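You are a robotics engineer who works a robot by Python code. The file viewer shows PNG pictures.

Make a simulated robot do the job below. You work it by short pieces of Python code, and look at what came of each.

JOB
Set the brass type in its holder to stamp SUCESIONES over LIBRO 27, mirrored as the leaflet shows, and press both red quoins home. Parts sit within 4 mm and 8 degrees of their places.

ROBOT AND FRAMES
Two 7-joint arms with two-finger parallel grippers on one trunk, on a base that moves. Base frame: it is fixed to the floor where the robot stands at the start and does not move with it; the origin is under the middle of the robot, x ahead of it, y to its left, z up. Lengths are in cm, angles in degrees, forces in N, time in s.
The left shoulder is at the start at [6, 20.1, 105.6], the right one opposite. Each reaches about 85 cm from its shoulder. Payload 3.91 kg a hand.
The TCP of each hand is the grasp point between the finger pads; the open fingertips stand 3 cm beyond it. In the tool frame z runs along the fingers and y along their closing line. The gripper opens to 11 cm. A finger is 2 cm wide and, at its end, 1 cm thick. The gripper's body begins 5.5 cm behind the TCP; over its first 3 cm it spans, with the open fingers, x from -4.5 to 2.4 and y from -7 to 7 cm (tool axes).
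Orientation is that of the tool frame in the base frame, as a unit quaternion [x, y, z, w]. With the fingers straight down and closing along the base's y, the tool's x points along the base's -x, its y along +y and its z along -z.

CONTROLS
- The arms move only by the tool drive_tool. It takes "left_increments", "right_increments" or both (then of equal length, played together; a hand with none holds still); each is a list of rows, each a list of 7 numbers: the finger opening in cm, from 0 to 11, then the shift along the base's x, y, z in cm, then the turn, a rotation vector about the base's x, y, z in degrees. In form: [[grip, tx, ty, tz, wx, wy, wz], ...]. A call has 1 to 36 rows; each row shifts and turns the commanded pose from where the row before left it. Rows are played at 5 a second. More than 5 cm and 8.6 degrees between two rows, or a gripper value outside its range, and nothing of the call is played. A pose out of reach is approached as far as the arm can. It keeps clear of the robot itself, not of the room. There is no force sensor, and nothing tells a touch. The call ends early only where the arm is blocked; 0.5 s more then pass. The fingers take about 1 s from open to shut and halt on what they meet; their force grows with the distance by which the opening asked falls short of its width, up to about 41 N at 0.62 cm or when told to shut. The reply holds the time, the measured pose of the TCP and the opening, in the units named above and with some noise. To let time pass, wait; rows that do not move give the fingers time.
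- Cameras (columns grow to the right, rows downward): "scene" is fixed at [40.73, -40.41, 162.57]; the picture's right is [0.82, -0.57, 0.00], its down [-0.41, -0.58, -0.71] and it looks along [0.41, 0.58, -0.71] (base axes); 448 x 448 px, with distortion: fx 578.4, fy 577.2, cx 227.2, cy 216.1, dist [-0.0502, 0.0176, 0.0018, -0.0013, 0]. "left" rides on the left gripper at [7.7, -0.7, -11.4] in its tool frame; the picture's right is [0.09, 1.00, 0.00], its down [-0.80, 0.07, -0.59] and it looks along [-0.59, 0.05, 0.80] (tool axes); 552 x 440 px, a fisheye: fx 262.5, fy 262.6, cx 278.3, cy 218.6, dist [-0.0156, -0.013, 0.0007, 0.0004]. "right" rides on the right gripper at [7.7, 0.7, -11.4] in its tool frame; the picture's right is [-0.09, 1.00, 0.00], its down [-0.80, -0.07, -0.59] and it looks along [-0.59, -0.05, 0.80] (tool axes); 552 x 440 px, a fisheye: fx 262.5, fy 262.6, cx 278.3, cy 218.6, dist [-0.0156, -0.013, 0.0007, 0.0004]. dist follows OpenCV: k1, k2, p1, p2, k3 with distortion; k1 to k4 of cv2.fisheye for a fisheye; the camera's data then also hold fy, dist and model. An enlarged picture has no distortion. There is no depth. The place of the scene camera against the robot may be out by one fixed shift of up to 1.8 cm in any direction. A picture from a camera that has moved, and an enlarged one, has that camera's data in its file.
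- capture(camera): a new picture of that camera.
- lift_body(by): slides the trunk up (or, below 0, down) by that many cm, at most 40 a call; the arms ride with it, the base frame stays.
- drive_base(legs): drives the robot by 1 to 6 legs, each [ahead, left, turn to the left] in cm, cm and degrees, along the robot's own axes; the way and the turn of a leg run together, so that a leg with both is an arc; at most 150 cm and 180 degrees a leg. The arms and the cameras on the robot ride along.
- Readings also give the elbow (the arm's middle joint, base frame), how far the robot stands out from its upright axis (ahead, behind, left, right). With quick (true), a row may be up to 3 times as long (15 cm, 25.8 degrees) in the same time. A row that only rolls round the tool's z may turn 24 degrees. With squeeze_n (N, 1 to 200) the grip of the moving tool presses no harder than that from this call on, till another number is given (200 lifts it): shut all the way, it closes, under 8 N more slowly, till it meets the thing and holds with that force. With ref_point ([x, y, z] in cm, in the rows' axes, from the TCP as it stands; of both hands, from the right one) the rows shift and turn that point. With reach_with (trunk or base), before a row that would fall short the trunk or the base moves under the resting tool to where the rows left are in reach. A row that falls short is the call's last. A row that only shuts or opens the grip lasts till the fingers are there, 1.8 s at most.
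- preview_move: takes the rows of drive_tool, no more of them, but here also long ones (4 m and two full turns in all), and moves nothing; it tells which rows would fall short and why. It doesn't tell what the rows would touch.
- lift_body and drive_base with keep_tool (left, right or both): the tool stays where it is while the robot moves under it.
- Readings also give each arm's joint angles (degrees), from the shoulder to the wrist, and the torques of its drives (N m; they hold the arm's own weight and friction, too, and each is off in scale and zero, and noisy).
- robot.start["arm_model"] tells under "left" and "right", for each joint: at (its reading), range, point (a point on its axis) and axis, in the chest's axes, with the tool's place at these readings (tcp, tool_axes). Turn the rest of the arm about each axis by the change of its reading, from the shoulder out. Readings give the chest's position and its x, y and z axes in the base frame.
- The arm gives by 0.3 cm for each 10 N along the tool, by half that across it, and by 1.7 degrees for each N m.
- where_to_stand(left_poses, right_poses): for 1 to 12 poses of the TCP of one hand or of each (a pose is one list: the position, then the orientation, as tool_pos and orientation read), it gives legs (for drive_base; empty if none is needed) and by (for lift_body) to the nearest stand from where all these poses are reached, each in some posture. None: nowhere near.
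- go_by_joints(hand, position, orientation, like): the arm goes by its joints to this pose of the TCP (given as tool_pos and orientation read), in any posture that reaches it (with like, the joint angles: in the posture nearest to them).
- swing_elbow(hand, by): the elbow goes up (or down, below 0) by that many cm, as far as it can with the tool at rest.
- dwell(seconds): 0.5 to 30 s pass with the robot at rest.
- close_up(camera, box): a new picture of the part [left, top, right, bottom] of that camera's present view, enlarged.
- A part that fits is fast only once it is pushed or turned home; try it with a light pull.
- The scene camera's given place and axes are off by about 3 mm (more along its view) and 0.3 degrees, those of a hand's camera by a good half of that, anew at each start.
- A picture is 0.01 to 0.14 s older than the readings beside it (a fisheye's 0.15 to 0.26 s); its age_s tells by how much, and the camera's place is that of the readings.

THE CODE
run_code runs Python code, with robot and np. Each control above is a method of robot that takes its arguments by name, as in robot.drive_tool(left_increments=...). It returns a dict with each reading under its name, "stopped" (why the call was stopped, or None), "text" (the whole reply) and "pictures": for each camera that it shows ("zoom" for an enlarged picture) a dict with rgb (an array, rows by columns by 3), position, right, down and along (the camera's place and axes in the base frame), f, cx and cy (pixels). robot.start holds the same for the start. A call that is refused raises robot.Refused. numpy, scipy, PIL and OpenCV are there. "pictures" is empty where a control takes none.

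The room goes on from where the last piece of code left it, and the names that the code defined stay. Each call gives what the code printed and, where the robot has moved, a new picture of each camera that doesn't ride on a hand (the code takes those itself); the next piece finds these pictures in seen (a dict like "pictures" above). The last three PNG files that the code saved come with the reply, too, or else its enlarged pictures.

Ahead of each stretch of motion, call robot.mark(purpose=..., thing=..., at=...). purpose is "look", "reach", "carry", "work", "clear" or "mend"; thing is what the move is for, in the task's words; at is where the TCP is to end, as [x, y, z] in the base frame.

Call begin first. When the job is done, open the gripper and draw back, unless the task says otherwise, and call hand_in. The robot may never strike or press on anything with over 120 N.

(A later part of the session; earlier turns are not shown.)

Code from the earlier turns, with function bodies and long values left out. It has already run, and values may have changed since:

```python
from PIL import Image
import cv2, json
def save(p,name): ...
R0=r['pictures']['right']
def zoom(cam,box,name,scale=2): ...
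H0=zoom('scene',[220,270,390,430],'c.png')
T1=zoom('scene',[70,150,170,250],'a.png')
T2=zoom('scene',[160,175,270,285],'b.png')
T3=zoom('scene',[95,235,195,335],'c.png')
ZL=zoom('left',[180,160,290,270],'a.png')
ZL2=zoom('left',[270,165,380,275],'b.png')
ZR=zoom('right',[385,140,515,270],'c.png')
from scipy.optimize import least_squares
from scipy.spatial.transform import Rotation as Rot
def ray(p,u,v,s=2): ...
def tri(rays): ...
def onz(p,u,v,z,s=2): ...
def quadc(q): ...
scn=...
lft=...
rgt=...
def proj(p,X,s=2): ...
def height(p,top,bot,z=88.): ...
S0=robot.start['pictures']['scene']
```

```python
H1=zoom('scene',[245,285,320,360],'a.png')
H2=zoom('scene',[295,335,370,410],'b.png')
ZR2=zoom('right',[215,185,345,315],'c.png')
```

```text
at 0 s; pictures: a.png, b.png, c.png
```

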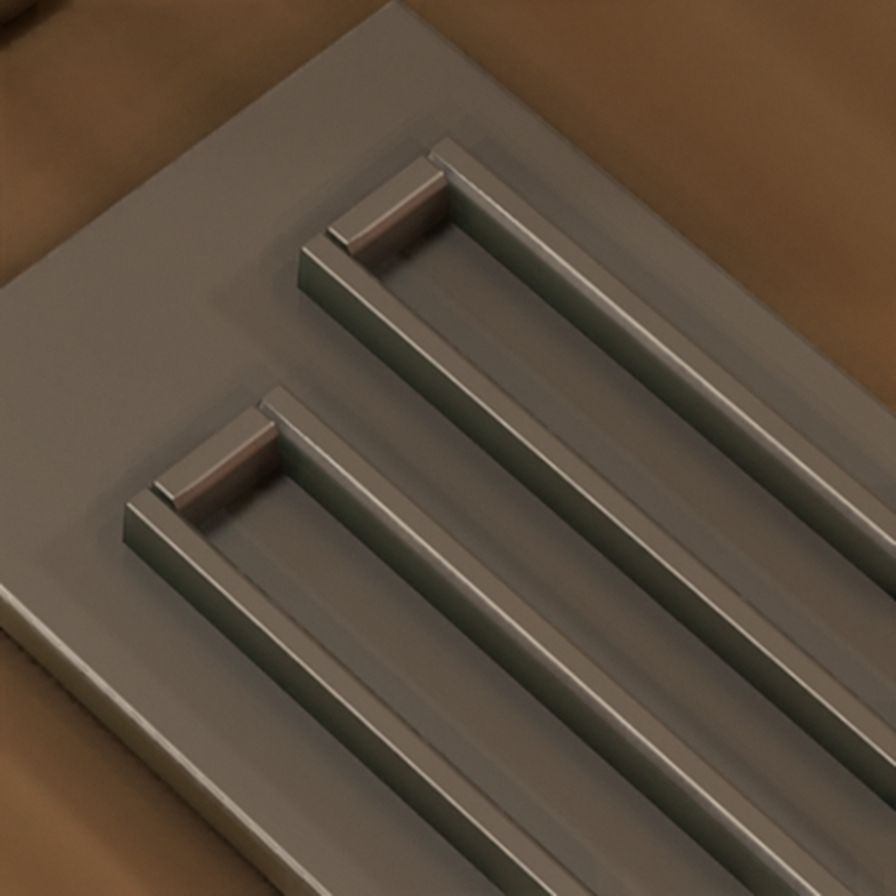

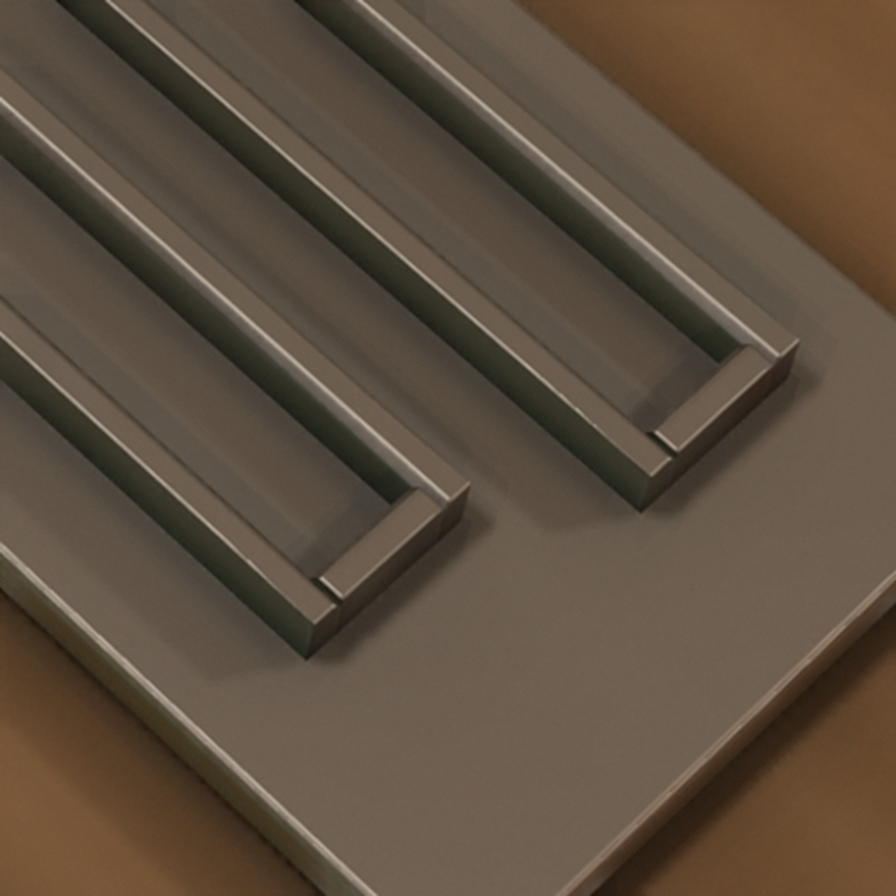

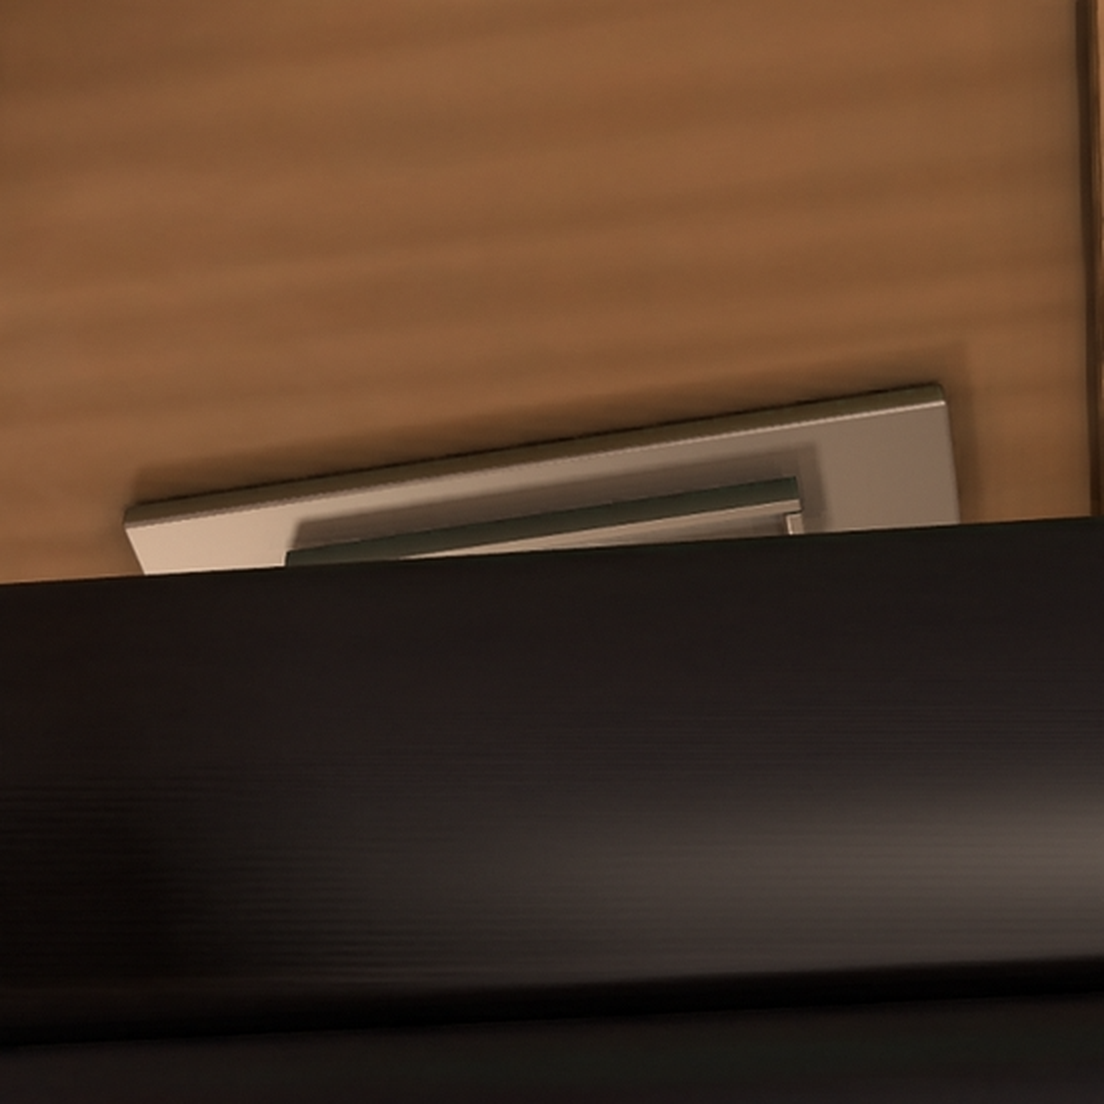

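```python
def projany(p,X):
    X=np.asarray(X,float)-p['position']
    x=X@p['right'];y=X@p['down'];z=X@p['along']
    if p.get('model')=='fisheye':
        r=np.hypot(x,y);th=np.arctan2(r,z);k=p['dist']
        td=th*(1+k[0]*th**2+k[1]*th**4+k[2]*th**6+k[3]*th**8)
        return p['cx']+p['f']*td*x/np.maximum(r,1e-9),p['cy']+p['fy']*td*y/np.maximum(r,1e-9)
    x=x/z;y=y/z
    if p.get('model')=='radial':
        k1,k2,p1,p2,k3=p['dist'];r2=x*x+y*y;f=1+k1*r2+k2*r2*r2+k3*r2**3
        x,y=x*f+2*p1*x*y+p2*(r2+2*x*x),y*f+p1*(r2+2*y*y)+2*p2*x*y
        return p['cx']+p['f']*x,p['cy']+p['fy']*y
    return p['cx']+p['f']*x,p['cy']+p['f']*y
def topview(p,z,x0,x1,y0,y1,res,grid=None):
    xs=np.arange(x1,x0,-res);ys=np.arange(y1,y0,-res)
    X=np.stack(np.broadcast_arrays(xs[:,None],ys[None,:],z),-1)
    u,v=projany(p,X)
    im=cv2.remap(np.asarray(p['rgb']).astype(np.uint8),u.astype(np.float32),v.astype(np.float32),cv2.INTER_CUBIC)
    if grid:
        for x in np.arange(np.ceil(x0/grid)*grid,x1,grid):
            r=int(round((x1-x)/res));cv2.line(im,(0,r),(im.shape[1],r),(0,255,255),1);cv2.putText(im,'%g'%x,(2,r-2),0,0.4,(255,255,255),1)
        for y in np.arange(np.ceil(y0/grid)*grid,y1,grid):
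            c=int(round((y1-y)/res));cv2.line(im,(c,0),(c,im.shape[0]),(0,255,255),1);cv2.putText(im,'%g'%y,(c+2,12),0,0.4,(255,255,255),1)
    return im
tiles=[]
cen={}
for k,(p,q) in scn.items():
    c=onz(p,*quadc(q),88.);cen[k]=c
    t=topview(p,88.,c[0]-1.4,c[0]+1.4,c[1]-1.4,c[1]+1.4,0.0175)[:160,:160].copy()
    cv2.putText(t,k,(2,14),0,0.5,(255,255,255),1);tiles.append(t)
while len(tiles)%7: tiles.append(tiles[0]*0)
Image.fromarray(np.vstack([np.hstack(tiles[i:i+7]) for i in range(0,len(tiles),7)])).save('a.png')
Image.fromarray(np.hstack([topview(R0,85.5,-20,100,-100,60,0.25,20),topview(R0,20,-20,100,-100,60,0.25,20)])).save('b.png')
Image.fromarray(topview(S0,85.5,40,120,-40,70,0.12,10)).save('c.png')
```

```text
at 0 s; pictures: a.png, b.png, c.png
```

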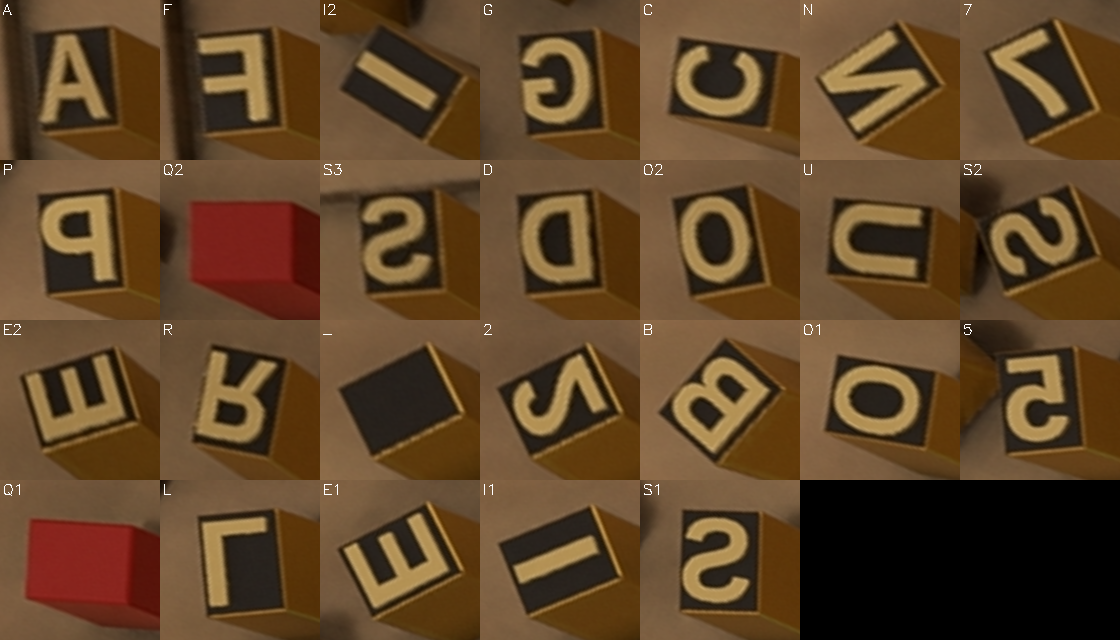

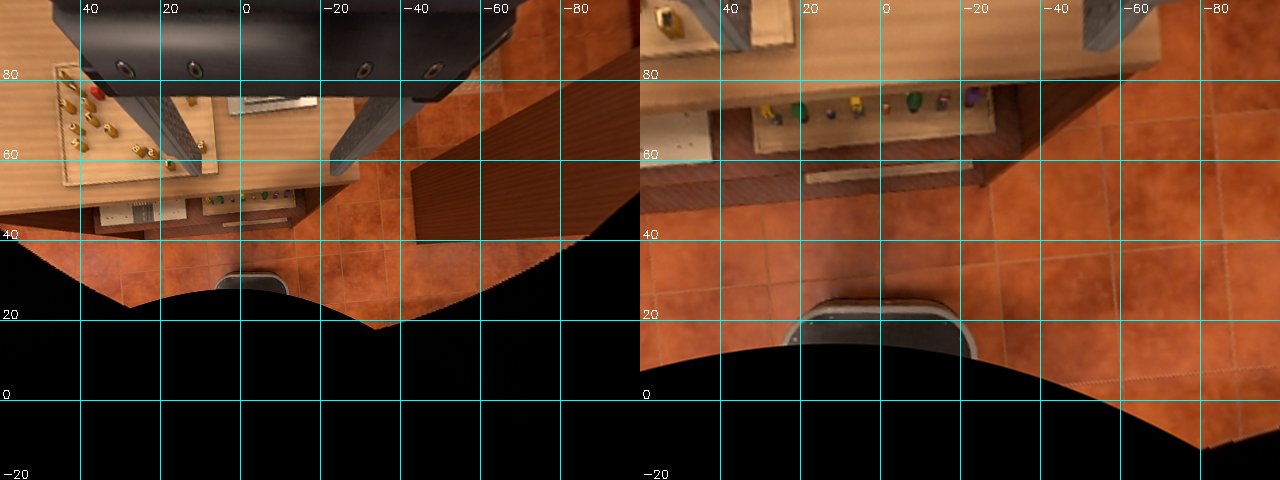

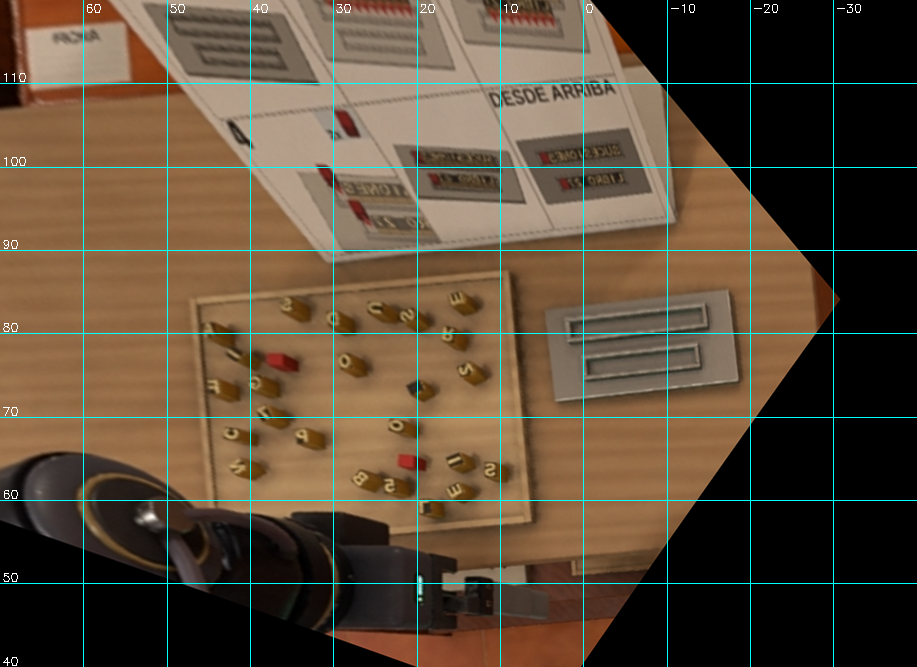

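```python
import glob,subprocess
print(subprocess.run('find / -name "*.ttf" 2>/dev/null | head -30',shell=True,capture_output=True,text=True).stdout)
def zoom_at(cam,base,X,size=75,n=1):
    u,v=projany(base,np.array(X,float)); H,W=base['rgb'].shape[:2]
    l=int(np.clip(round(float(u)-size/2),0,W-size));t=int(np.clip(round(float(v)-size/2),0,H-size))
    ps=[robot.close_up(camera=cam,box=[l,t,l+size,t+size])['pictures']['zoom'] for i in range(n)]
    p=dict(ps[0]); p['rgb']=np.mean([q['rgb'] for q in ps],0); 
    return p
ZS={k:zoom_at('scene',S0,cen[k]-[0,0,1],74,3) for k in scn}
tiles=[]
for k,th in (('S1',177.3),('S2',111.2),('S3',1.5)):
  for t in (th,th+180):
    c=cen[k];up=np.array([np.cos(np.radians(t)),np.sin(np.radians(t)),0]);lf=np.array([-up[1],up[0],0])
    a=np.arange(1.1,-1.1,-0.006);b=np.arange(0.9,-0.9,-0.006)[:300]
    X=c+a[:,None,None]*up+b[None,:,None]*lf
    u,v=projany(ZS[k],X);im=cv2.remap(ZS[k]['rgb'].astype(np.uint8),u.astype(np.float32),v.astype(np.float32),cv2.INTER_CUBIC)
    cv2.putText(im,'%s %.0f'%(k,t%360),(2,14),0,0.5,(255,255,255),1);tiles.append(im)
Image.fromarray(np.vstack([np.hstack(tiles[0::2]),np.hstack(tiles[1::2])])).save('a.png')
LF=zoom('scene',[240,160,290,210],'b.png')
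```

```text
at 0 s; pictures: a.png, b.png
```

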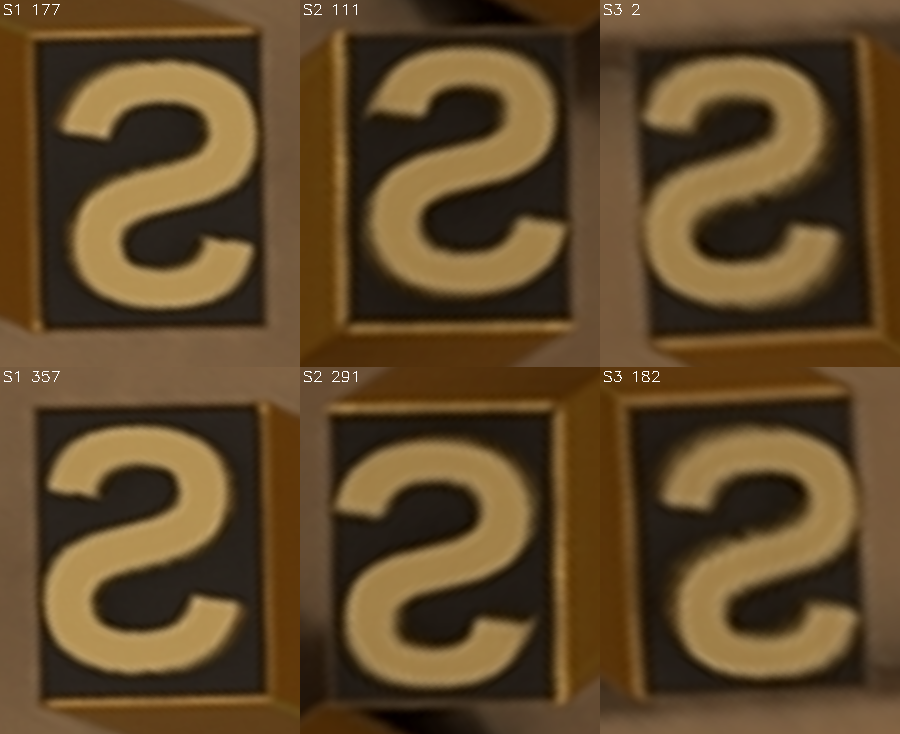

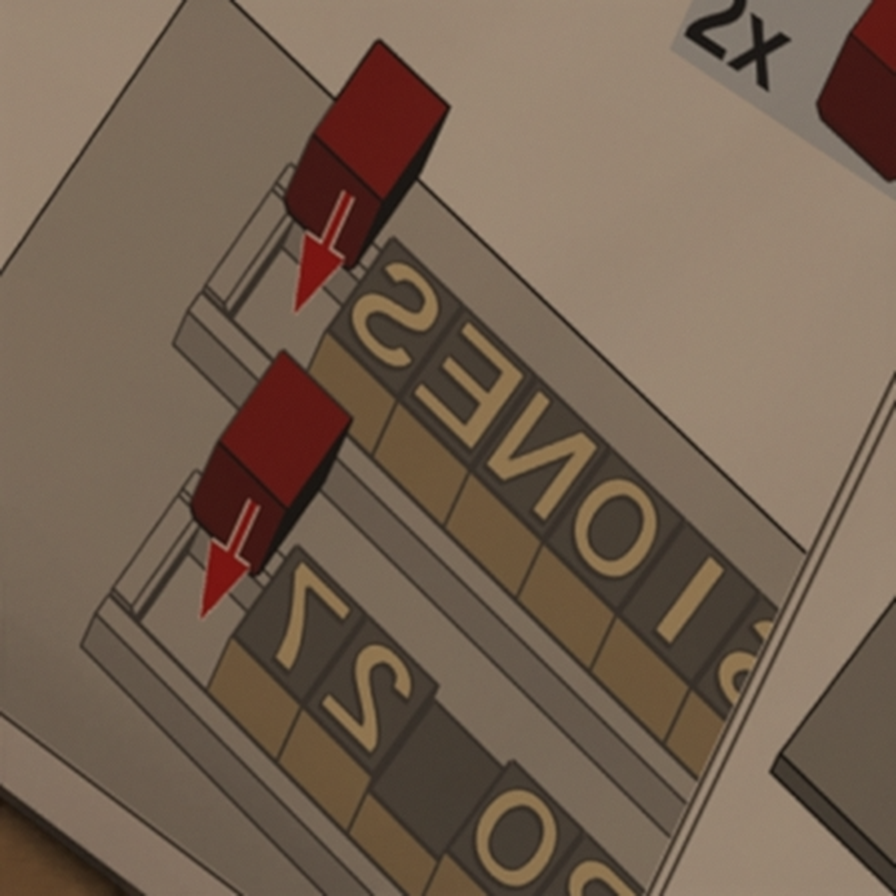

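```python
UP={'S1':-2.7,'S2':111.2,'S3':1.5,'U':266,'C':260.7,'E1':297.5,'E2':288.6,'N':305.1,'O1':260.9,'O2':9.1,'I1':293.2,'I2':60.5,'L':185,'B':318.4,'R':167.7,'2':116.5,'7':25.5,'_':296.4,'Q1':266.9,'Q2':269.0,'A':4.1,'F':4.1,'G':2.8,'P':3.1,'D':4.4,'5':4.7}
RN=Rot.from_quat([0,1,0,0])
def Rpsi(psi): return Rot.from_euler('z',psi,degrees=True)*RN
def pose(p,psi): return list(map(float,p))+list(map(float,Rpsi(psi).as_quat()))
ps=[pose([81.3,-13.8,90],96),pose([81.3,-13.8,95],96),pose([81.3,33,90],91),pose([81.3,33,95],91),pose([58,17,90],95),pose([82,13,90],18),pose([75.5,39,90],-30),pose([62,38,90],35),pose([77.5,-12,90],-84)]
r=robot.where_to_stand(left_poses=ps);print(r['text'])
# leaflet lean
def rayS(u,v):
    pt=cv2.undistortPoints(np.array([[[u,v]]],float),np.array([[578.4,0,227.2],[0,577.2,216.1],[0,0,1]]),S0['dist'])[0,0]
    d=S0['along']+S0['right']*pt[0]+S0['down']*pt[1];return S0['position'],d/np.linalg.norm(d)
o,d=rayS(219,188);A=o+d*(85.5-o[2])/d[2]
o,d=rayS(392,316);B=o+d*(85.5-o[2])/d[2]
e=(B-A)/np.linalg.norm(B-A);o,d=rayS(279,44);t=((A-o)@e)/(d@e);C=o+t*d
print(A,B,C,np.degrees(np.arctan2(np.linalg.norm((C-A)[:2]),(C-A)[2])))
r=robot.capture(camera='left');print(r.keys());print(r['text'])
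```

```text
legs: [[22.5, -7.5, 0.0], [0.0, 0.0, -30.0]]
by: 0.0
[88.52401215 30.4285181  85.5       ] [ 93.92650749 -11.10433638  85.5       ] [103.30789052  32.35156998 111.50339689] 29.826773769643466
dict_keys(['stopped', 'text', 'taken', 'pictures'])
taken
at 0 s; pictures: scene
```

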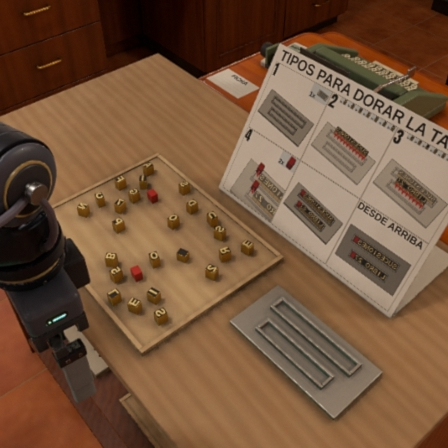

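```python
AM=robot.start['arm_model']['left']
def fk(q):
    R=np.eye(3);t=np.zeros(3);el=None
    for i in range(7):
        a=np.array(AM['axis'][i]);a=a/np.linalg.norm(a);p=np.array(AM['point'][i])
        if i==3: el=R@p+t
        Ri=Rot.from_rotvec(a*np.radians(q[i]-AM['at'][i])).as_matrix()
        t=R@(p-Ri@p)+t;R=R@Ri
    return R@np.array(AM['tcp'])+t,R@np.array(AM['tool_axes']).T,el
lo,hi=np.array(AM['range']).T
def ik(P,psi,base,q0=None):
    Rb=Rot.from_euler('z',base[2],degrees=True).as_matrix()
    Pc=Rb.T@(np.array(P)-[base[0],base[1],105.55]);Rc=Rb.T@Rpsi(psi).as_matrix()
    q0=np.array(AM['at']) if q0 is None else q0
    q0=q0.copy();q0[6]=np.clip(psi+15,-170,170)
    def f(q):
        p,R,_=fk(q);return np.r_[p-Pc,Rot.from_matrix(R@Rc.T).as_rotvec()*30,(q-q0)*0.001]
    s=least_squares(f,q0,bounds=(lo,hi));return s.x,np.linalg.norm(s.fun[:6])
tests=[([81.3,-13.8,90],96),([81.3,-13.8,95],96),([81.3,33,90],91),([58,17,90],95),([82,13,90],18),([75.5,39,90],-30),([62,38,90],35),([77.5,-12,90],-84)]
for base in ([20,-11,0],[19,-9,-15],[18,-8,-25]):
    print(base)
    for P,psi in tests:
        q,e=ik(P,psi,base);print('  ',P,psi,q.round(0),round(e,2))
for P,psi in tests: print(P,robot.where_to_stand(left_poses=[pose(P,psi)])['text'].replace('\n',' '))
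```

```text
[20, -11, 0]
   [81.3, -13.8, 90] 96 [-22.  72.   1.  44. -20.  73. 126.] 0.0
   [81.3, -13.8, 95] 96 [-24.  69.   1.  41. -20.  79. 126.] 0.0
   [81.3, 33, 90] 91 [ 21.  58.   1.  43. -20.  74.  75.] 0.0
   [58, 17, 90] 95 [  5.  22.  -6. 118. -28.  39. 106.] 0.0
   [82, 13, 90] 18 [  2.  56.   0.  59. -22.  66.  25.] 0.0
   [75.5, 39, 90] -30 [ 28.  50.   0.  53. -19.  69. -52.] 0.0
   [62, 38, 90] 35 [ 32.  30.  -4.  89. -18.  51.   9.] 0.0
   [77.5, -12, 90] -84 [-22.  64.   1.  61. -21.  65. -51.] 0.0
[19, -9, -15]
   [81.3, -13.8, 90] 96 [-11.  60.  -2.  60. -19.  65. 130.] 0.0
   [81.3, -13.8, 95] 96 [-13.  56.  -2.  57. -19.  72. 129.] 0.0
   [81.3, 33, 90] 91 [ 36.  45.  -2.  57. -15.  66.  74.] 0.0
   [58, 17, 90] 95 [ 13.  13. -15. 126. -26.  35. 103.] 0.0
   [82, 13, 90] 18 [ 14.  44.  -4.  72. -19.  59.  25.] 0.0
   [75.5, 39, 90] -30 [ 43.  39.  -4.  65. -13.  62. -56.] 0.0
   [62, 38, 90] 35 [ 45.  22. -12.  96.  -9.  47.   0.] 0.0
   [77.5, -12, 90] -84 [-12.  53.  -3.  73. -20.  59. -48.] 0.0
[18, -8, -25]
   [81.3, -13.8, 90] 96 [ -3.  53.  -5.  67. -18.  62. 130.] 0.0
   [81.3, -13.8, 95] 96 [ -5.  49.  -5.  65. -18.  68. 130.] 0.0
   [81.3, 33, 90] 91 [ 47.  40.  -5.  62. -11.  63.  70.] 0.0
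   [58, 17, 90] 95 [ 19.   7. -22. 129. -23.  33.  97.] 0.0
   [82, 13, 90] 18 [ 23.  38.  -7.  77. -16.  56.  22.] 0.0
   [75.5, 39, 90] -30 [ 54.  35.  -6.  68.  -7.  60. -61.] 0.0
   [62, 38, 90] 35 [ 55.  19. -17.  97.  -2.  45.  -8.] 0.0
   [77.5, -12, 90] -84 [ -4.  47.  -6.  79. -19.  56. -48.] 0.0
[81.3, -13.8, 90] legs: [[22.5, -15.0, 0.0], [0.0, 0.0, -15.0]] by: 0.0
[81.3, -13.8, 95] legs: [[22.5, -15.0, 0.0], [0.0, 0.0, -15.0]] by: 0.0
[81.3, 33, 90] legs: [[22.5, 0.0, 0.0], [0.0, 0.0, -15.0]] by: 0.0
[58, 17, 90] legs: [] by: 0.0
[82, 13, 90] legs: [[22.5, 0.0, 0.0], [0.0, 0.0, -15.0]] by: 0.0
[75.5, 39, 90] legs: [[22.5, 0.0, 0.0]] by: 0.0
[62, 38, 90] legs: [[7.5, 0.0, 0.0]] by: 0.0
[77.5, -12, 90] legs: [[22.5, -15.0, 0.0]] by: 0.0
at 0 s; pictures: scene
```

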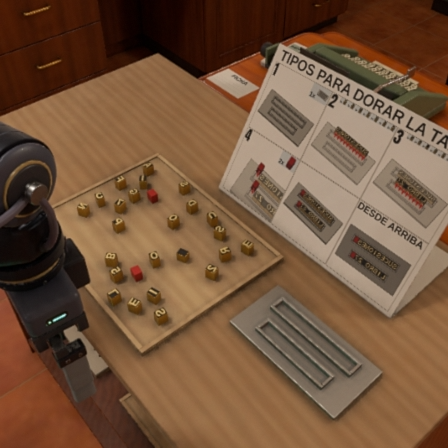

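```python
robot.mark(purpose='reach',thing='brass type S',at=[62.2,9.2,90.2])
r=robot.drive_base(legs=[[19,-6.5,-15]])
print(r['text']);last=r
```

```text
t: 1.9
left_tool_pos: [60.74, 3.58, 119.48]
left_orientation: [0.131, 0.991, -0.001, -0.001]
left_finger_gap: 11.03
left_joint angles: [-13.6, 3.1, 2.0, 87.4, -19.4, 94.8, 14.9]
left_joint torques: [-2.19, -5.73, 1.94, -6.08, 0.01, 0.03, -0.04]
left_elbow: [33.74, 19.18, 137.43]
right_tool_pos: [59.3, -25.63, 115.28]
right_orientation: [0.133, 0.991, -0.001, -0.003]
right_finger_gap: 10.98
right_joint angles: [-57.7, 30.3, -39.2, 77.2, -0.1, 86.1, 21.4]
right_joint torques: [-4.76, -9.35, -0.18, -5.15, 0.0, 0.02, 0.06]
right_elbow: [28.22, -29.08, 138.21]
trunk travel left (down, up): [-50.0, 9.0]
robot x, y, heading: [18.03, -9.44, -15.1]
stands out: [49.2, 28.7, 38.4, 29.7]
chest position: [18.09, -8.96, 105.67]
chest axes: [[0.9653, -0.2611, -0.0018], [0.2611, 0.9653, -0.0005], [0.0018, 0.0, 1.0]]
at 2 s; pictures: scene
```

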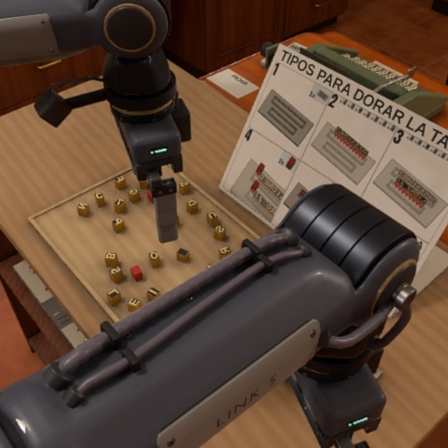

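```python
def psi_of(q):
    R=(Rot.from_quat(q)*RN.inv()); M=R.as_matrix()
    return np.degrees(np.arctan2(M[1,0]-M[0,1],M[0,0]+M[1,1]))
def tilt_of(q):
    z=Rot.from_quat(q).as_matrix()[:,2]; return np.degrees(z[:2]).round(2)
cmd=np.r_[last['left_tool_pos'],psi_of(last['left_orientation'])]
def sm(t): return t*t*(3-2*t)
def make_rows(path,n,g):
    # path: function t in 0..1 -> (x,y,z,psi)
    P=np.array([path(i/n) for i in range(n+1)]);D=np.diff(P,axis=0)
    gs=[g(i/n) if callable(g) else g for i in range(1,n+1)]
    return [[float(gg),*map(float,d[:3]),0.,0.,float(d[3])] for gg,d in zip(gs,D)]
def ok_rows(rows,vmax=4.6,wmax=8.4):
    a=np.array(rows);return np.linalg.norm(a[:,1:4],axis=1).max()<=vmax and np.abs(a[:,6]).max()<=wmax
def auto_rows(path,g,nmin=2,vmax=4.6,wmax=8.4):
    for n in range(nmin,73):
        rows=make_rows(path,n,g)
        if ok_rows(rows,vmax,wmax): return rows
def line(a,b): 
    a=np.array(a,float);b=np.array(b,float)
    return lambda t:a+(b-a)*sm(t)
Lb=robot.capture(camera='left')['pictures']['left'];save(Lb,'a.png')
ZB1=zoom_at('left',Lb,[62.2,11,87.5],92);Image.fromarray(ZB1['rgb'].astype(np.uint8)).resize((1104,1104),Image.LANCZOS).save('b.png')
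ZB2=zoom_at('left',Lb,[78,-7,86.5],150);Image.fromarray(ZB2['rgb'].astype(np.uint8)).resize((1104,1104),Image.LANCZOS).save('c.png')
tgt=np.array([62.3,9.15,95.2,87.3])
rowsL=auto_rows(line(cmd,tgt),lambda t:11+(2.9-11)*min(1,t*1.5))
n=len(rowsL)
rowsR=make_rows(line([59.3,-25.63,115.28,0],[42,-50,113,0]),n,11)
print(n,cmd)
print(robot.preview_move(left_increments=rowsL,right_increments=rowsR)['text'])
```

```text
19 [ 60.74        3.58      119.48      -15.0605067]
every row is in reach
at 2 s; pictures: scene, a.png, b.png, c.png
```

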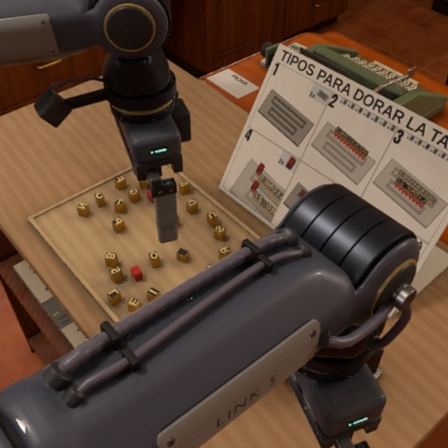

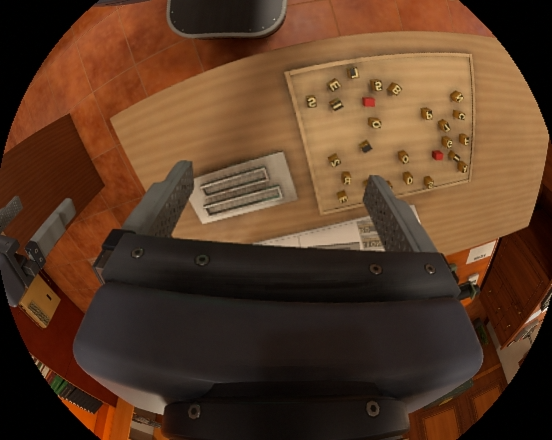

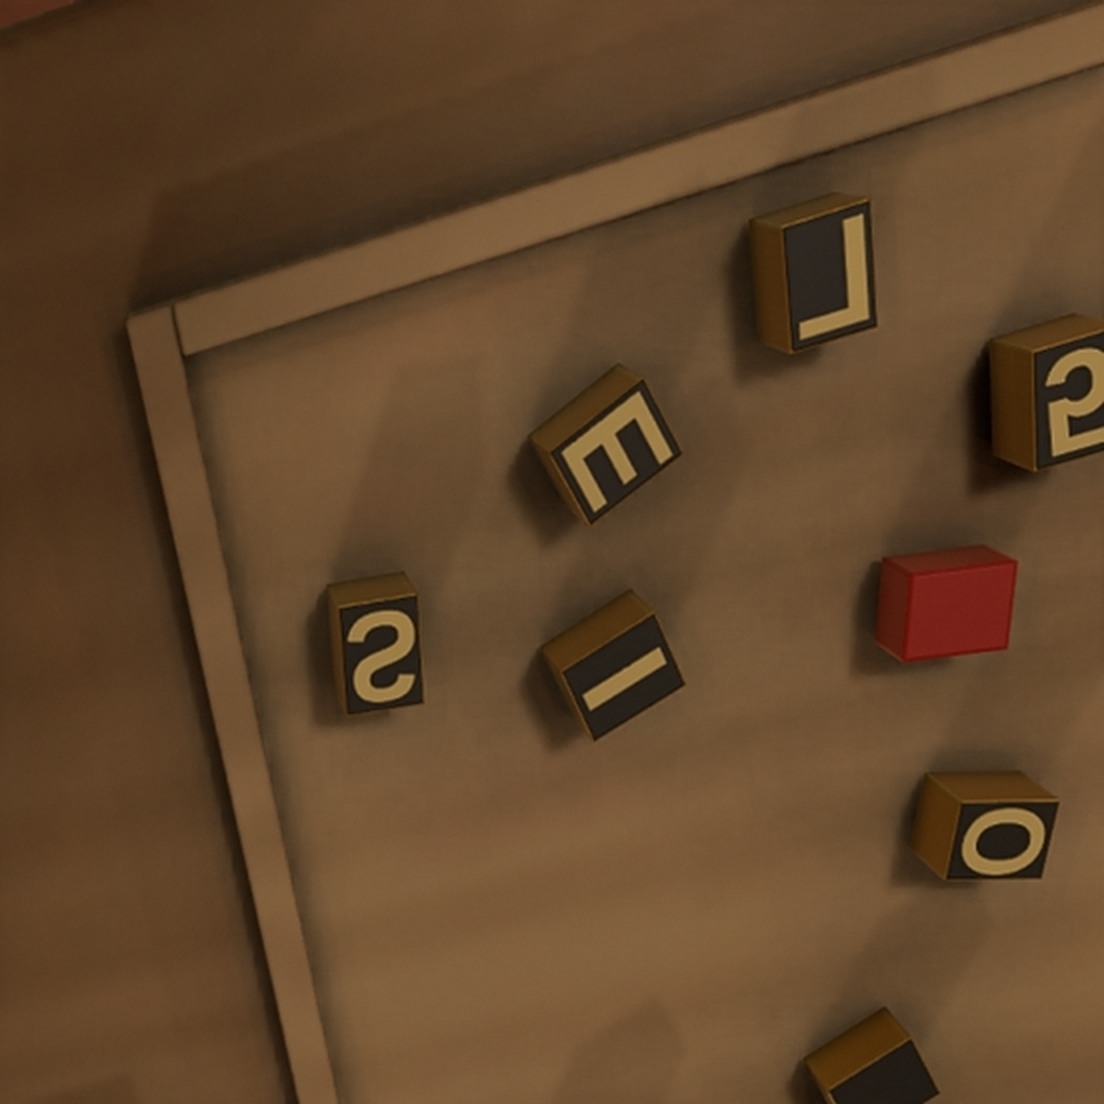

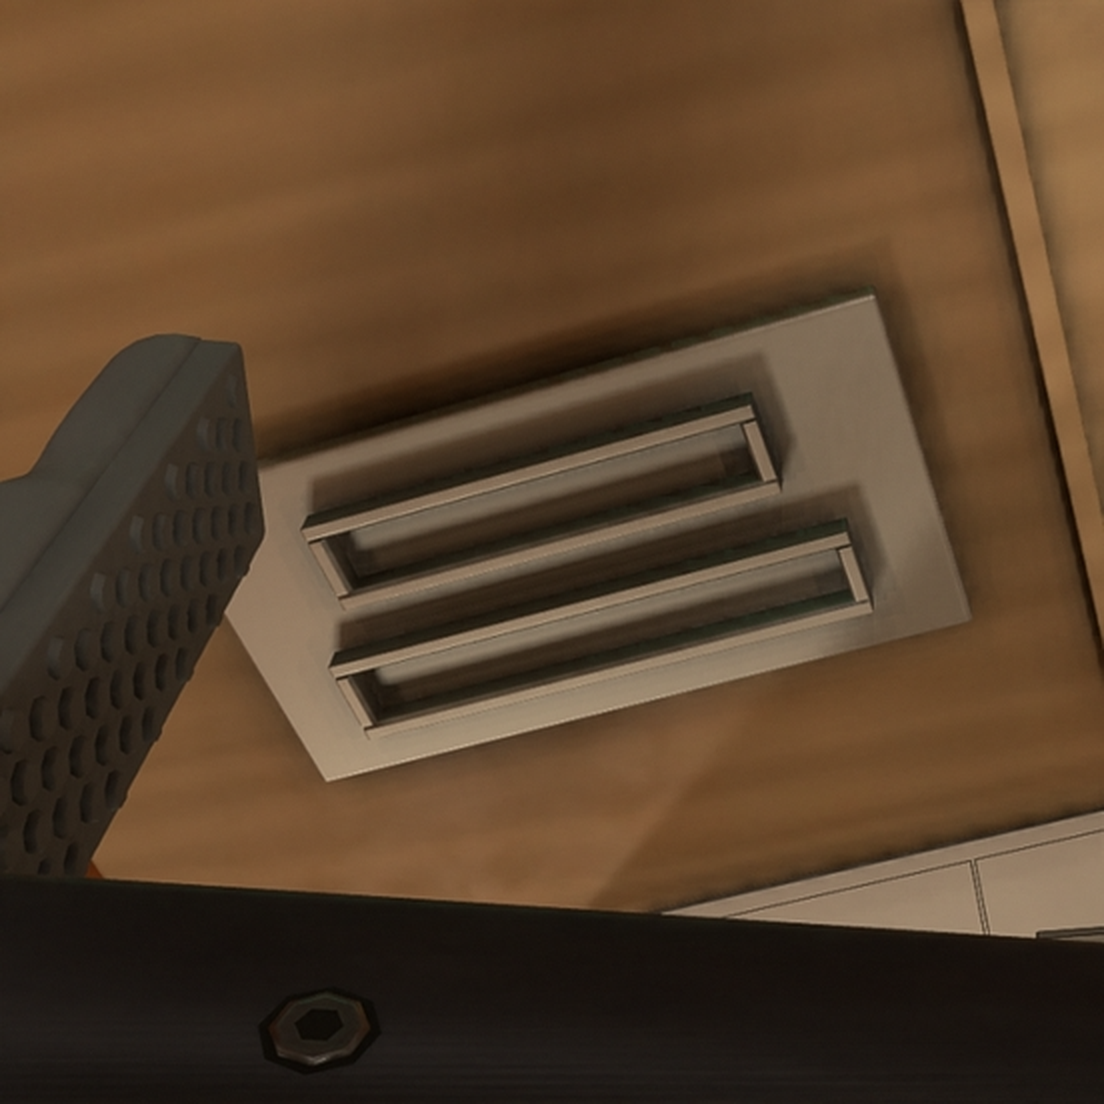

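```python
from scipy.ndimage import map_coordinates, gaussian_filter, gaussian_filter1d
def axes2(th):
    t=np.radians(th);return np.array([np.cos(t),np.sin(t),0]),np.array([-np.sin(t),np.cos(t),0])
def face(c,th,w=1.34,h=1.77):
    up,lf=axes2(th);c=np.array(c,float)
    return np.array([c+up*h/2+lf*w/2,c+up*h/2-lf*w/2,c-up*h/2-lf*w/2,c-up*h/2+lf*w/2])
def pj(p,X): return np.stack(projany(p,X),-1)
def ray1(p,u,v): return ray(p,u,v,1)
def fitline(pts,tol=0.8):
    pts=np.array(pts);best=None
    for i in range(len(pts)):
        for j in range(i+3,len(pts)):
            d=pts[j]-pts[i];n=np.array([-d[1],d[0]])/np.linalg.norm(d);e=np.abs((pts-pts[i])@n)
            s=np.sum(np.maximum(0,1-(e/tol)**2))
            if best is None or s>best[0]: best=(s,e<tol)
    q=pts[best[1]];m=q.mean(0);n=np.linalg.svd(q-m)[2][1]
    return np.r_[n,-n@m],q
def dark_quad(p,Q,R=12):
    im=gaussian_filter(p['rgb'].astype(float),(0.6,0.6,0));F=im[...,0]-im[...,2]
    Q=np.array(Q,float);c=Q.mean(0)
    # recentre on the dark-neutral blob
    M=((F<22)&(im.sum(2)<200)&(F/(im[...,0]+im[...,2]+1)<0.24)).astype(np.float32)
    T=np.zeros_like(M);cv2.fillConvexPoly(T,Q.round().astype(np.int32),1)
    ys,xs=np.nonzero(T);best=(-1,0,0)
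    for dx in range(-R*3,R*3+1,1):
        for dy in range(-R*3,R*3+1,1):
            s=M[np.clip(ys[::3]+dy,0,M.shape[0]-1),np.clip(xs[::3]+dx,0,M.shape[1]-1)].sum()-0.002*(dx*dx+dy*dy)
            if s>best[0]:best=(s,dx,dy)
    Q=Q+best[1:];c=Q.mean(0)
    for it in range(2):
        Ls=[];nin=[]
        for i in range(4):
            a,b=Q[i],Q[(i+1)%4];d=b-a;n=np.array([-d[1],d[0]])/np.linalg.norm(d)
            if n@(a-c)<0:n=-n
            pts=[];rr=R if it==0 else 4
            s=np.arange(rr,-rr,-0.25)
            for t in np.linspace(0.06,0.94,24):
                P=a+d*t+s[:,None]*n;f=map_coordinates(F,[P[:,1],P[:,0]],order=1)
                mn=f.min()
                if mn>24: continue
                j=np.argmax(f<mn+8)
                if j<6: continue
                out=f[max(0,j-14):j].max()
                if out-mn<14: continue
                thr=(out+mn)/2;k=j
                while k>0 and f[k]<thr:k-=1
                fr=(f[k]-thr)/(f[k]-f[k+1]+1e-9);pts.append(P[k]+(P[k+1]-P[k])*np.clip(fr,0,1))
            if len(pts)<5: return None,None
            l,q=fitline(pts);Ls.append(l);nin.append(len(q))
        Q=np.array([(lambda x:x[:2]/x[2])(np.cross(Ls[i-1],Ls[i])) for i in range(4)])
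    return Q,nin
def crop_overlay(p,Qs,size=160,half=None,label=''):
    c=np.mean(Qs[0],0);half=half or np.abs(Qs[0]-c).max()*1.8;s=size/(2*half)
    A=np.array([[s,0,size/2-s*c[0]],[0,s,size/2-s*c[1]]])
    im=cv2.warpAffine(np.clip(p['rgb']*1.4,0,255).astype(np.uint8),A,(size,size),flags=cv2.INTER_CUBIC)
    for Q,col in zip(Qs,[(0,255,0),(0,160,255),(255,0,255)]):
        cv2.polylines(im,[((Q*s+A[:,2])*16).round().astype(np.int32)],True,col,1,cv2.LINE_AA,4)
    cv2.putText(im,label,(2,14),0,0.5,(255,255,255),1);return im
def sheet(tiles,name,nc=7):
    tiles=list(tiles)
    while len(tiles)%nc: tiles.append(tiles[0]*0)
    Image.fromarray(np.vstack([np.hstack(tiles[i:i+nc]) for i in range(0,len(tiles),nc)])).save(name)
ZBk={k:zoom_at('left',Lb,cen[k]+[-0.7,-0.2,0],92) for k in scn}
obs=[]  # (view, key, picture, quad)
for nm,Zs,off,fn in (('scene',ZS,[0,0,0],'a.png'),('Lb',ZBk,[-0.7,-0.2,0.1],'b.png')):
    tiles=[]
    for k in scn:
        if k[0]=='Q':continue
        Q0=pj(Zs[k],face(cen[k]+off,UP[k]));Q,nin=dark_quad(Zs[k],Q0,6)
        if Q is None: print(nm,k,'fail');continue
        obs.append((nm,k,Zs[k],Q));tiles.append(crop_overlay(Zs[k],[Q],label=k+' %d'%min(nin)))
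    sheet(tiles,fn)
```

```text
scene F fail
scene N fail
scene 7 fail
scene P fail
scene D fail
scene U fail
scene E2 fail
scene R fail
scene B fail
scene L fail
scene E1 fail
Lb A fail
Lb F fail
Lb G fail
Lb C fail
Lb N fail
Lb 7 fail
Lb P fail
Lb S3 fail
Lb D fail
Lb O2 fail
Lb U fail
Lb S2 fail
Lb E2 fail
Lb R fail
Lb _ fail
Lb 2 fail
Lb B fail
Lb O1 fail
Lb L fail
Lb E1 fail
at 2 s; pictures: a.png, b.png
```

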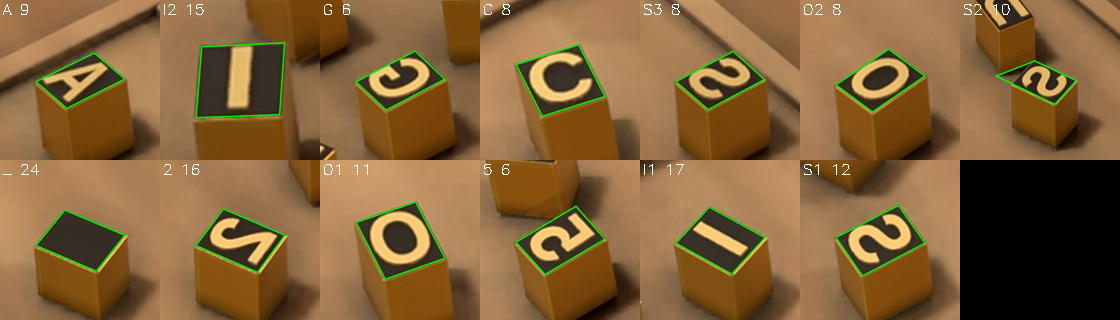

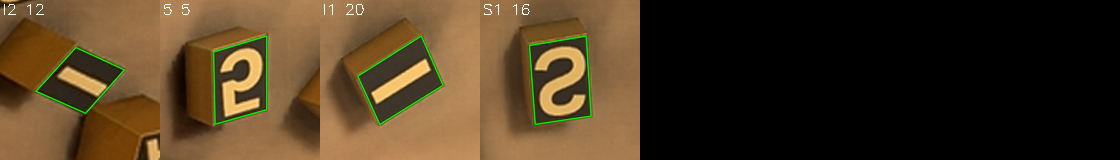

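```python
from scipy.optimize import minimize
def feat(p,sig=0.8,red=False):
    im=gaussian_filter(p['rgb'].astype(float),(sig,sig,0))
    if red: return -(im[...,0]-1.5*im[...,1])
    return im[...,0]-im[...,2]
TT=np.linspace(0.04,0.96,24)[:,None]
def quad_score(F,Q,dl,sat=30,edges=(0,1,2,3)):
    c=Q.mean(0);S=0
    for i in edges:
        a,b=Q[i],Q[(i+1)%4];d=b-a;n=np.array([-d[1],d[0]])/np.linalg.norm(d)
        if n@(a-c)<0:n=-n
        P=a+d*TT;o=P+n*dl;q=P-n*dl
        S+=np.tanh((map_coordinates(F,[o[:,1],o[:,0]],order=1)-map_coordinates(F,[q[:,1],q[:,0]],order=1))/sat).mean()
    return S/len(edges)
def fit_face(p,c,th,rng=0.5,w=1.34,h=1.77,red=False,free=False,dth=(-3,0,3)):
    c=np.array(c,float);Q=pj(p,face(c,th,w,h));ppc=np.linalg.norm(Q[0]-Q[2])/2.2
    s1=max(1.0,ppc*0.025);F1=feat(p,s1,red);F2=feat(p,0.7,red)
    best=(-9,);st=0.06
    for dx in np.arange(-rng,rng+1e-6,st):
        for dy in np.arange(-rng,rng+1e-6,st):
            s=quad_score(F1,pj(p,face(c+[dx,dy,0],th,w,h)),1.5*s1)
            if s>best[0]:best=(s,dx,dy,0)
    x=np.array(best[1:],float)
    for F,dl in ((F1,1.5*s1),(F2,1.2)):
        r=minimize(lambda x:-quad_score(F,pj(p,face(c+[x[0],x[1],0],th+x[2],w,h)),dl),x,method='Nelder-Mead',options=dict(initial_simplex=x+np.vstack([np.zeros(3),np.diag([0.03,0.03,2])]),xatol=1e-3,fatol=1e-4));x=r.x
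    if free:
        x=np.r_[x,w,h]
        r=minimize(lambda x:-quad_score(F2,pj(p,face(c+[x[0],x[1],0],th+x[2],x[3],x[4])),1.2),x,method='Nelder-Mead',options=dict(initial_simplex=x+np.vstack([np.zeros(5),np.diag([0.02,0.02,1,0.03,0.03])]),xatol=1e-3,fatol=1e-4));x=r.x;w,h=x[3:]
    return c+[x[0],x[1],0],th+x[2],-r.fun,w,h
fits={}
for nm,Zs,off,fn,rng in (('scene',ZS,[0,0,0],'a.png',0.24),('Lb',ZBk,[-0.7,-0.2,0.1],'b.png',0.78)):
    tiles=[]
    for k in scn:
        c,th,s,w,h=fit_face(Zs[k],cen[k]+off,UP[k],rng,red=k[0]=='Q',free=True)
        fits[nm,k]=(Zs[k],c,th,s,w,h)
        tiles.append(crop_overlay(Zs[k],[pj(Zs[k],face(c,th,w,h))],label=k+' %.2f'%s))
    sheet(tiles,fn)
for k in scn:
    a=fits['scene',k];b=fits['Lb',k];print(k,a[1].round(2),round(a[2],1),np.round(a[3:],2),'|',(b[1]-a[1]).round(2),round(b[2],1),np.round(b[3:],2))
```

```text
A [79.18 42.05 88.  ] 4.0 [0.6  1.36 1.75] | [-1.03 -0.8   0.1 ] 5.0 [0.61 1.36 1.77]
F [72.6  41.48 88.  ] 5.1 [0.53 1.42 1.75] | [-0.94 -0.83  0.1 ] 6.0 [0.49 1.38 1.82]
I2 [76.38 39.15 88.  ] 58.2 [0.67 1.32 1.76] | [-1.   -0.78  0.1 ] 58.6 [0.59 1.28 1.77]
G [73.02 36.68 88.  ] 5.1 [0.56 1.39 1.74] | [-0.95 -0.76  0.1 ] 4.8 [0.46 1.4  1.78]
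C [67.14 39.46 88.  ] 261.5 [0.72 1.34 1.79] | [-0.93 -0.79  0.1 ] 261.2 [0.57 1.38 1.82]
N [63.35 38.71 88.  ] 303.8 [0.58 1.47 1.75] | [-0.7  -0.65  0.1 ] 306.7 [0.46 1.11 1.75]
7 [69.47 35.67 88.  ] 25.9 [0.68 1.33 1.78] | [-0.91 -0.75  0.1 ] 26.3 [0.61 1.3  1.83]
P [66.86 31.28 88.  ] 6.2 [0.7  1.38 1.74] | [-0.89 -0.73  0.1 ] 6.2 [0.64 1.39 1.76]
Q2 [75.78 34.38 88.  ] 270.2 [0.73 1.43 1.84] | [-0.99 -0.68  0.1 ] 270.5 [0.72 1.44 1.83]
S3 [82.13 33.   88.  ] 4.5 [0.61 1.37 1.76] | [-1.05 -0.72  0.1 ] 4.5 [0.62 1.36 1.77]
D [80.48 27.67 88.  ] 5.8 [0.6  1.39 1.75] | [-1.   -0.68  0.1 ] 6.1 [0.58 1.37 1.77]
O2 [75.54 26.31 88.  ] 10.9 [0.67 1.37 1.75] | [-0.97 -0.67  0.1 ] 10.9 [0.66 1.35 1.74]
U [81.75 22.79 88.  ] 264.7 [0.59 1.38 1.78] | [-1.13 -0.14  0.1 ] 265.0 [0.36 1.02 0.76]
S2 [80.86 19.03 88.  ] 112.2 [0.58 1.35 1.73] | [-1.49 -0.59  0.1 ] 75.1 [0.2  1.49 1.78]
E2 [82.82 13.36 88.  ] 287.0 [0.68 1.35 1.74] | [-0.99 -0.54  0.1 ] 286.8 [0.63 1.37 1.71]
R [78.66 14.32 88.  ] 168.9 [0.58 1.45 1.73] | [-0.95 -0.58  0.1 ] 168.9 [0.61 1.36 1.73]
_ [72.52 18.15 88.  ] 296.0 [0.83 1.32 1.71] | [-0.92 -0.42  0.1 ] 296.3 [0.78 1.3  1.67]
2 [74.57 12.29 88.  ] 116.1 [0.79 1.33 1.72] | [-0.92 -0.55  0.1 ] 116.0 [0.74 1.32 1.7 ]
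B [61.96 24.5  88.  ] 317.3 [0.74 1.38 1.74] | [-0.86 -0.66  0.1 ] 317.8 [0.68 1.38 1.71]
O1 [68.08 20.29 88.  ] 260.5 [0.76 1.34 1.77] | [-0.88 -0.62  0.1 ] 259.9 [0.72 1.35 1.74]
5 [61.11 21.07 88.  ] 5.6 [0.69 1.36 1.72] | [-0.82 -0.62  0.1 ] 5.2 [0.71 1.32 1.72]
Q1 [64.01 19.23 88.  ] 266.6 [0.8  1.42 1.85] | [-0.85 -0.53  0.1 ] 266.8 [0.84 1.41 1.81]
L [58.66 17.05 88.  ] 185.3 [0.7  1.38 1.73] | [-0.8  -0.61  0.1 ] 185.4 [0.66 1.34 1.71]
E1 [60.53 13.57 88.  ] 296.7 [0.71 1.34 1.74] | [-0.81 -0.58  0.1 ] 296.9 [0.6  1.34 1.71]
I1 [64.06 13.56 88.  ] 292.1 [0.83 1.33 1.73] | [-0.84 -0.56  0.1 ] 292.1 [0.77 1.31 1.69]
S1 [62.95  9.4  88.  ] -1.8 [0.74 1.36 1.71] | [-0.84 -0.53  0.1 ] -1.6 [0.68 1.31 1.7 ]
at 2 s; pictures: a.png, b.png
```

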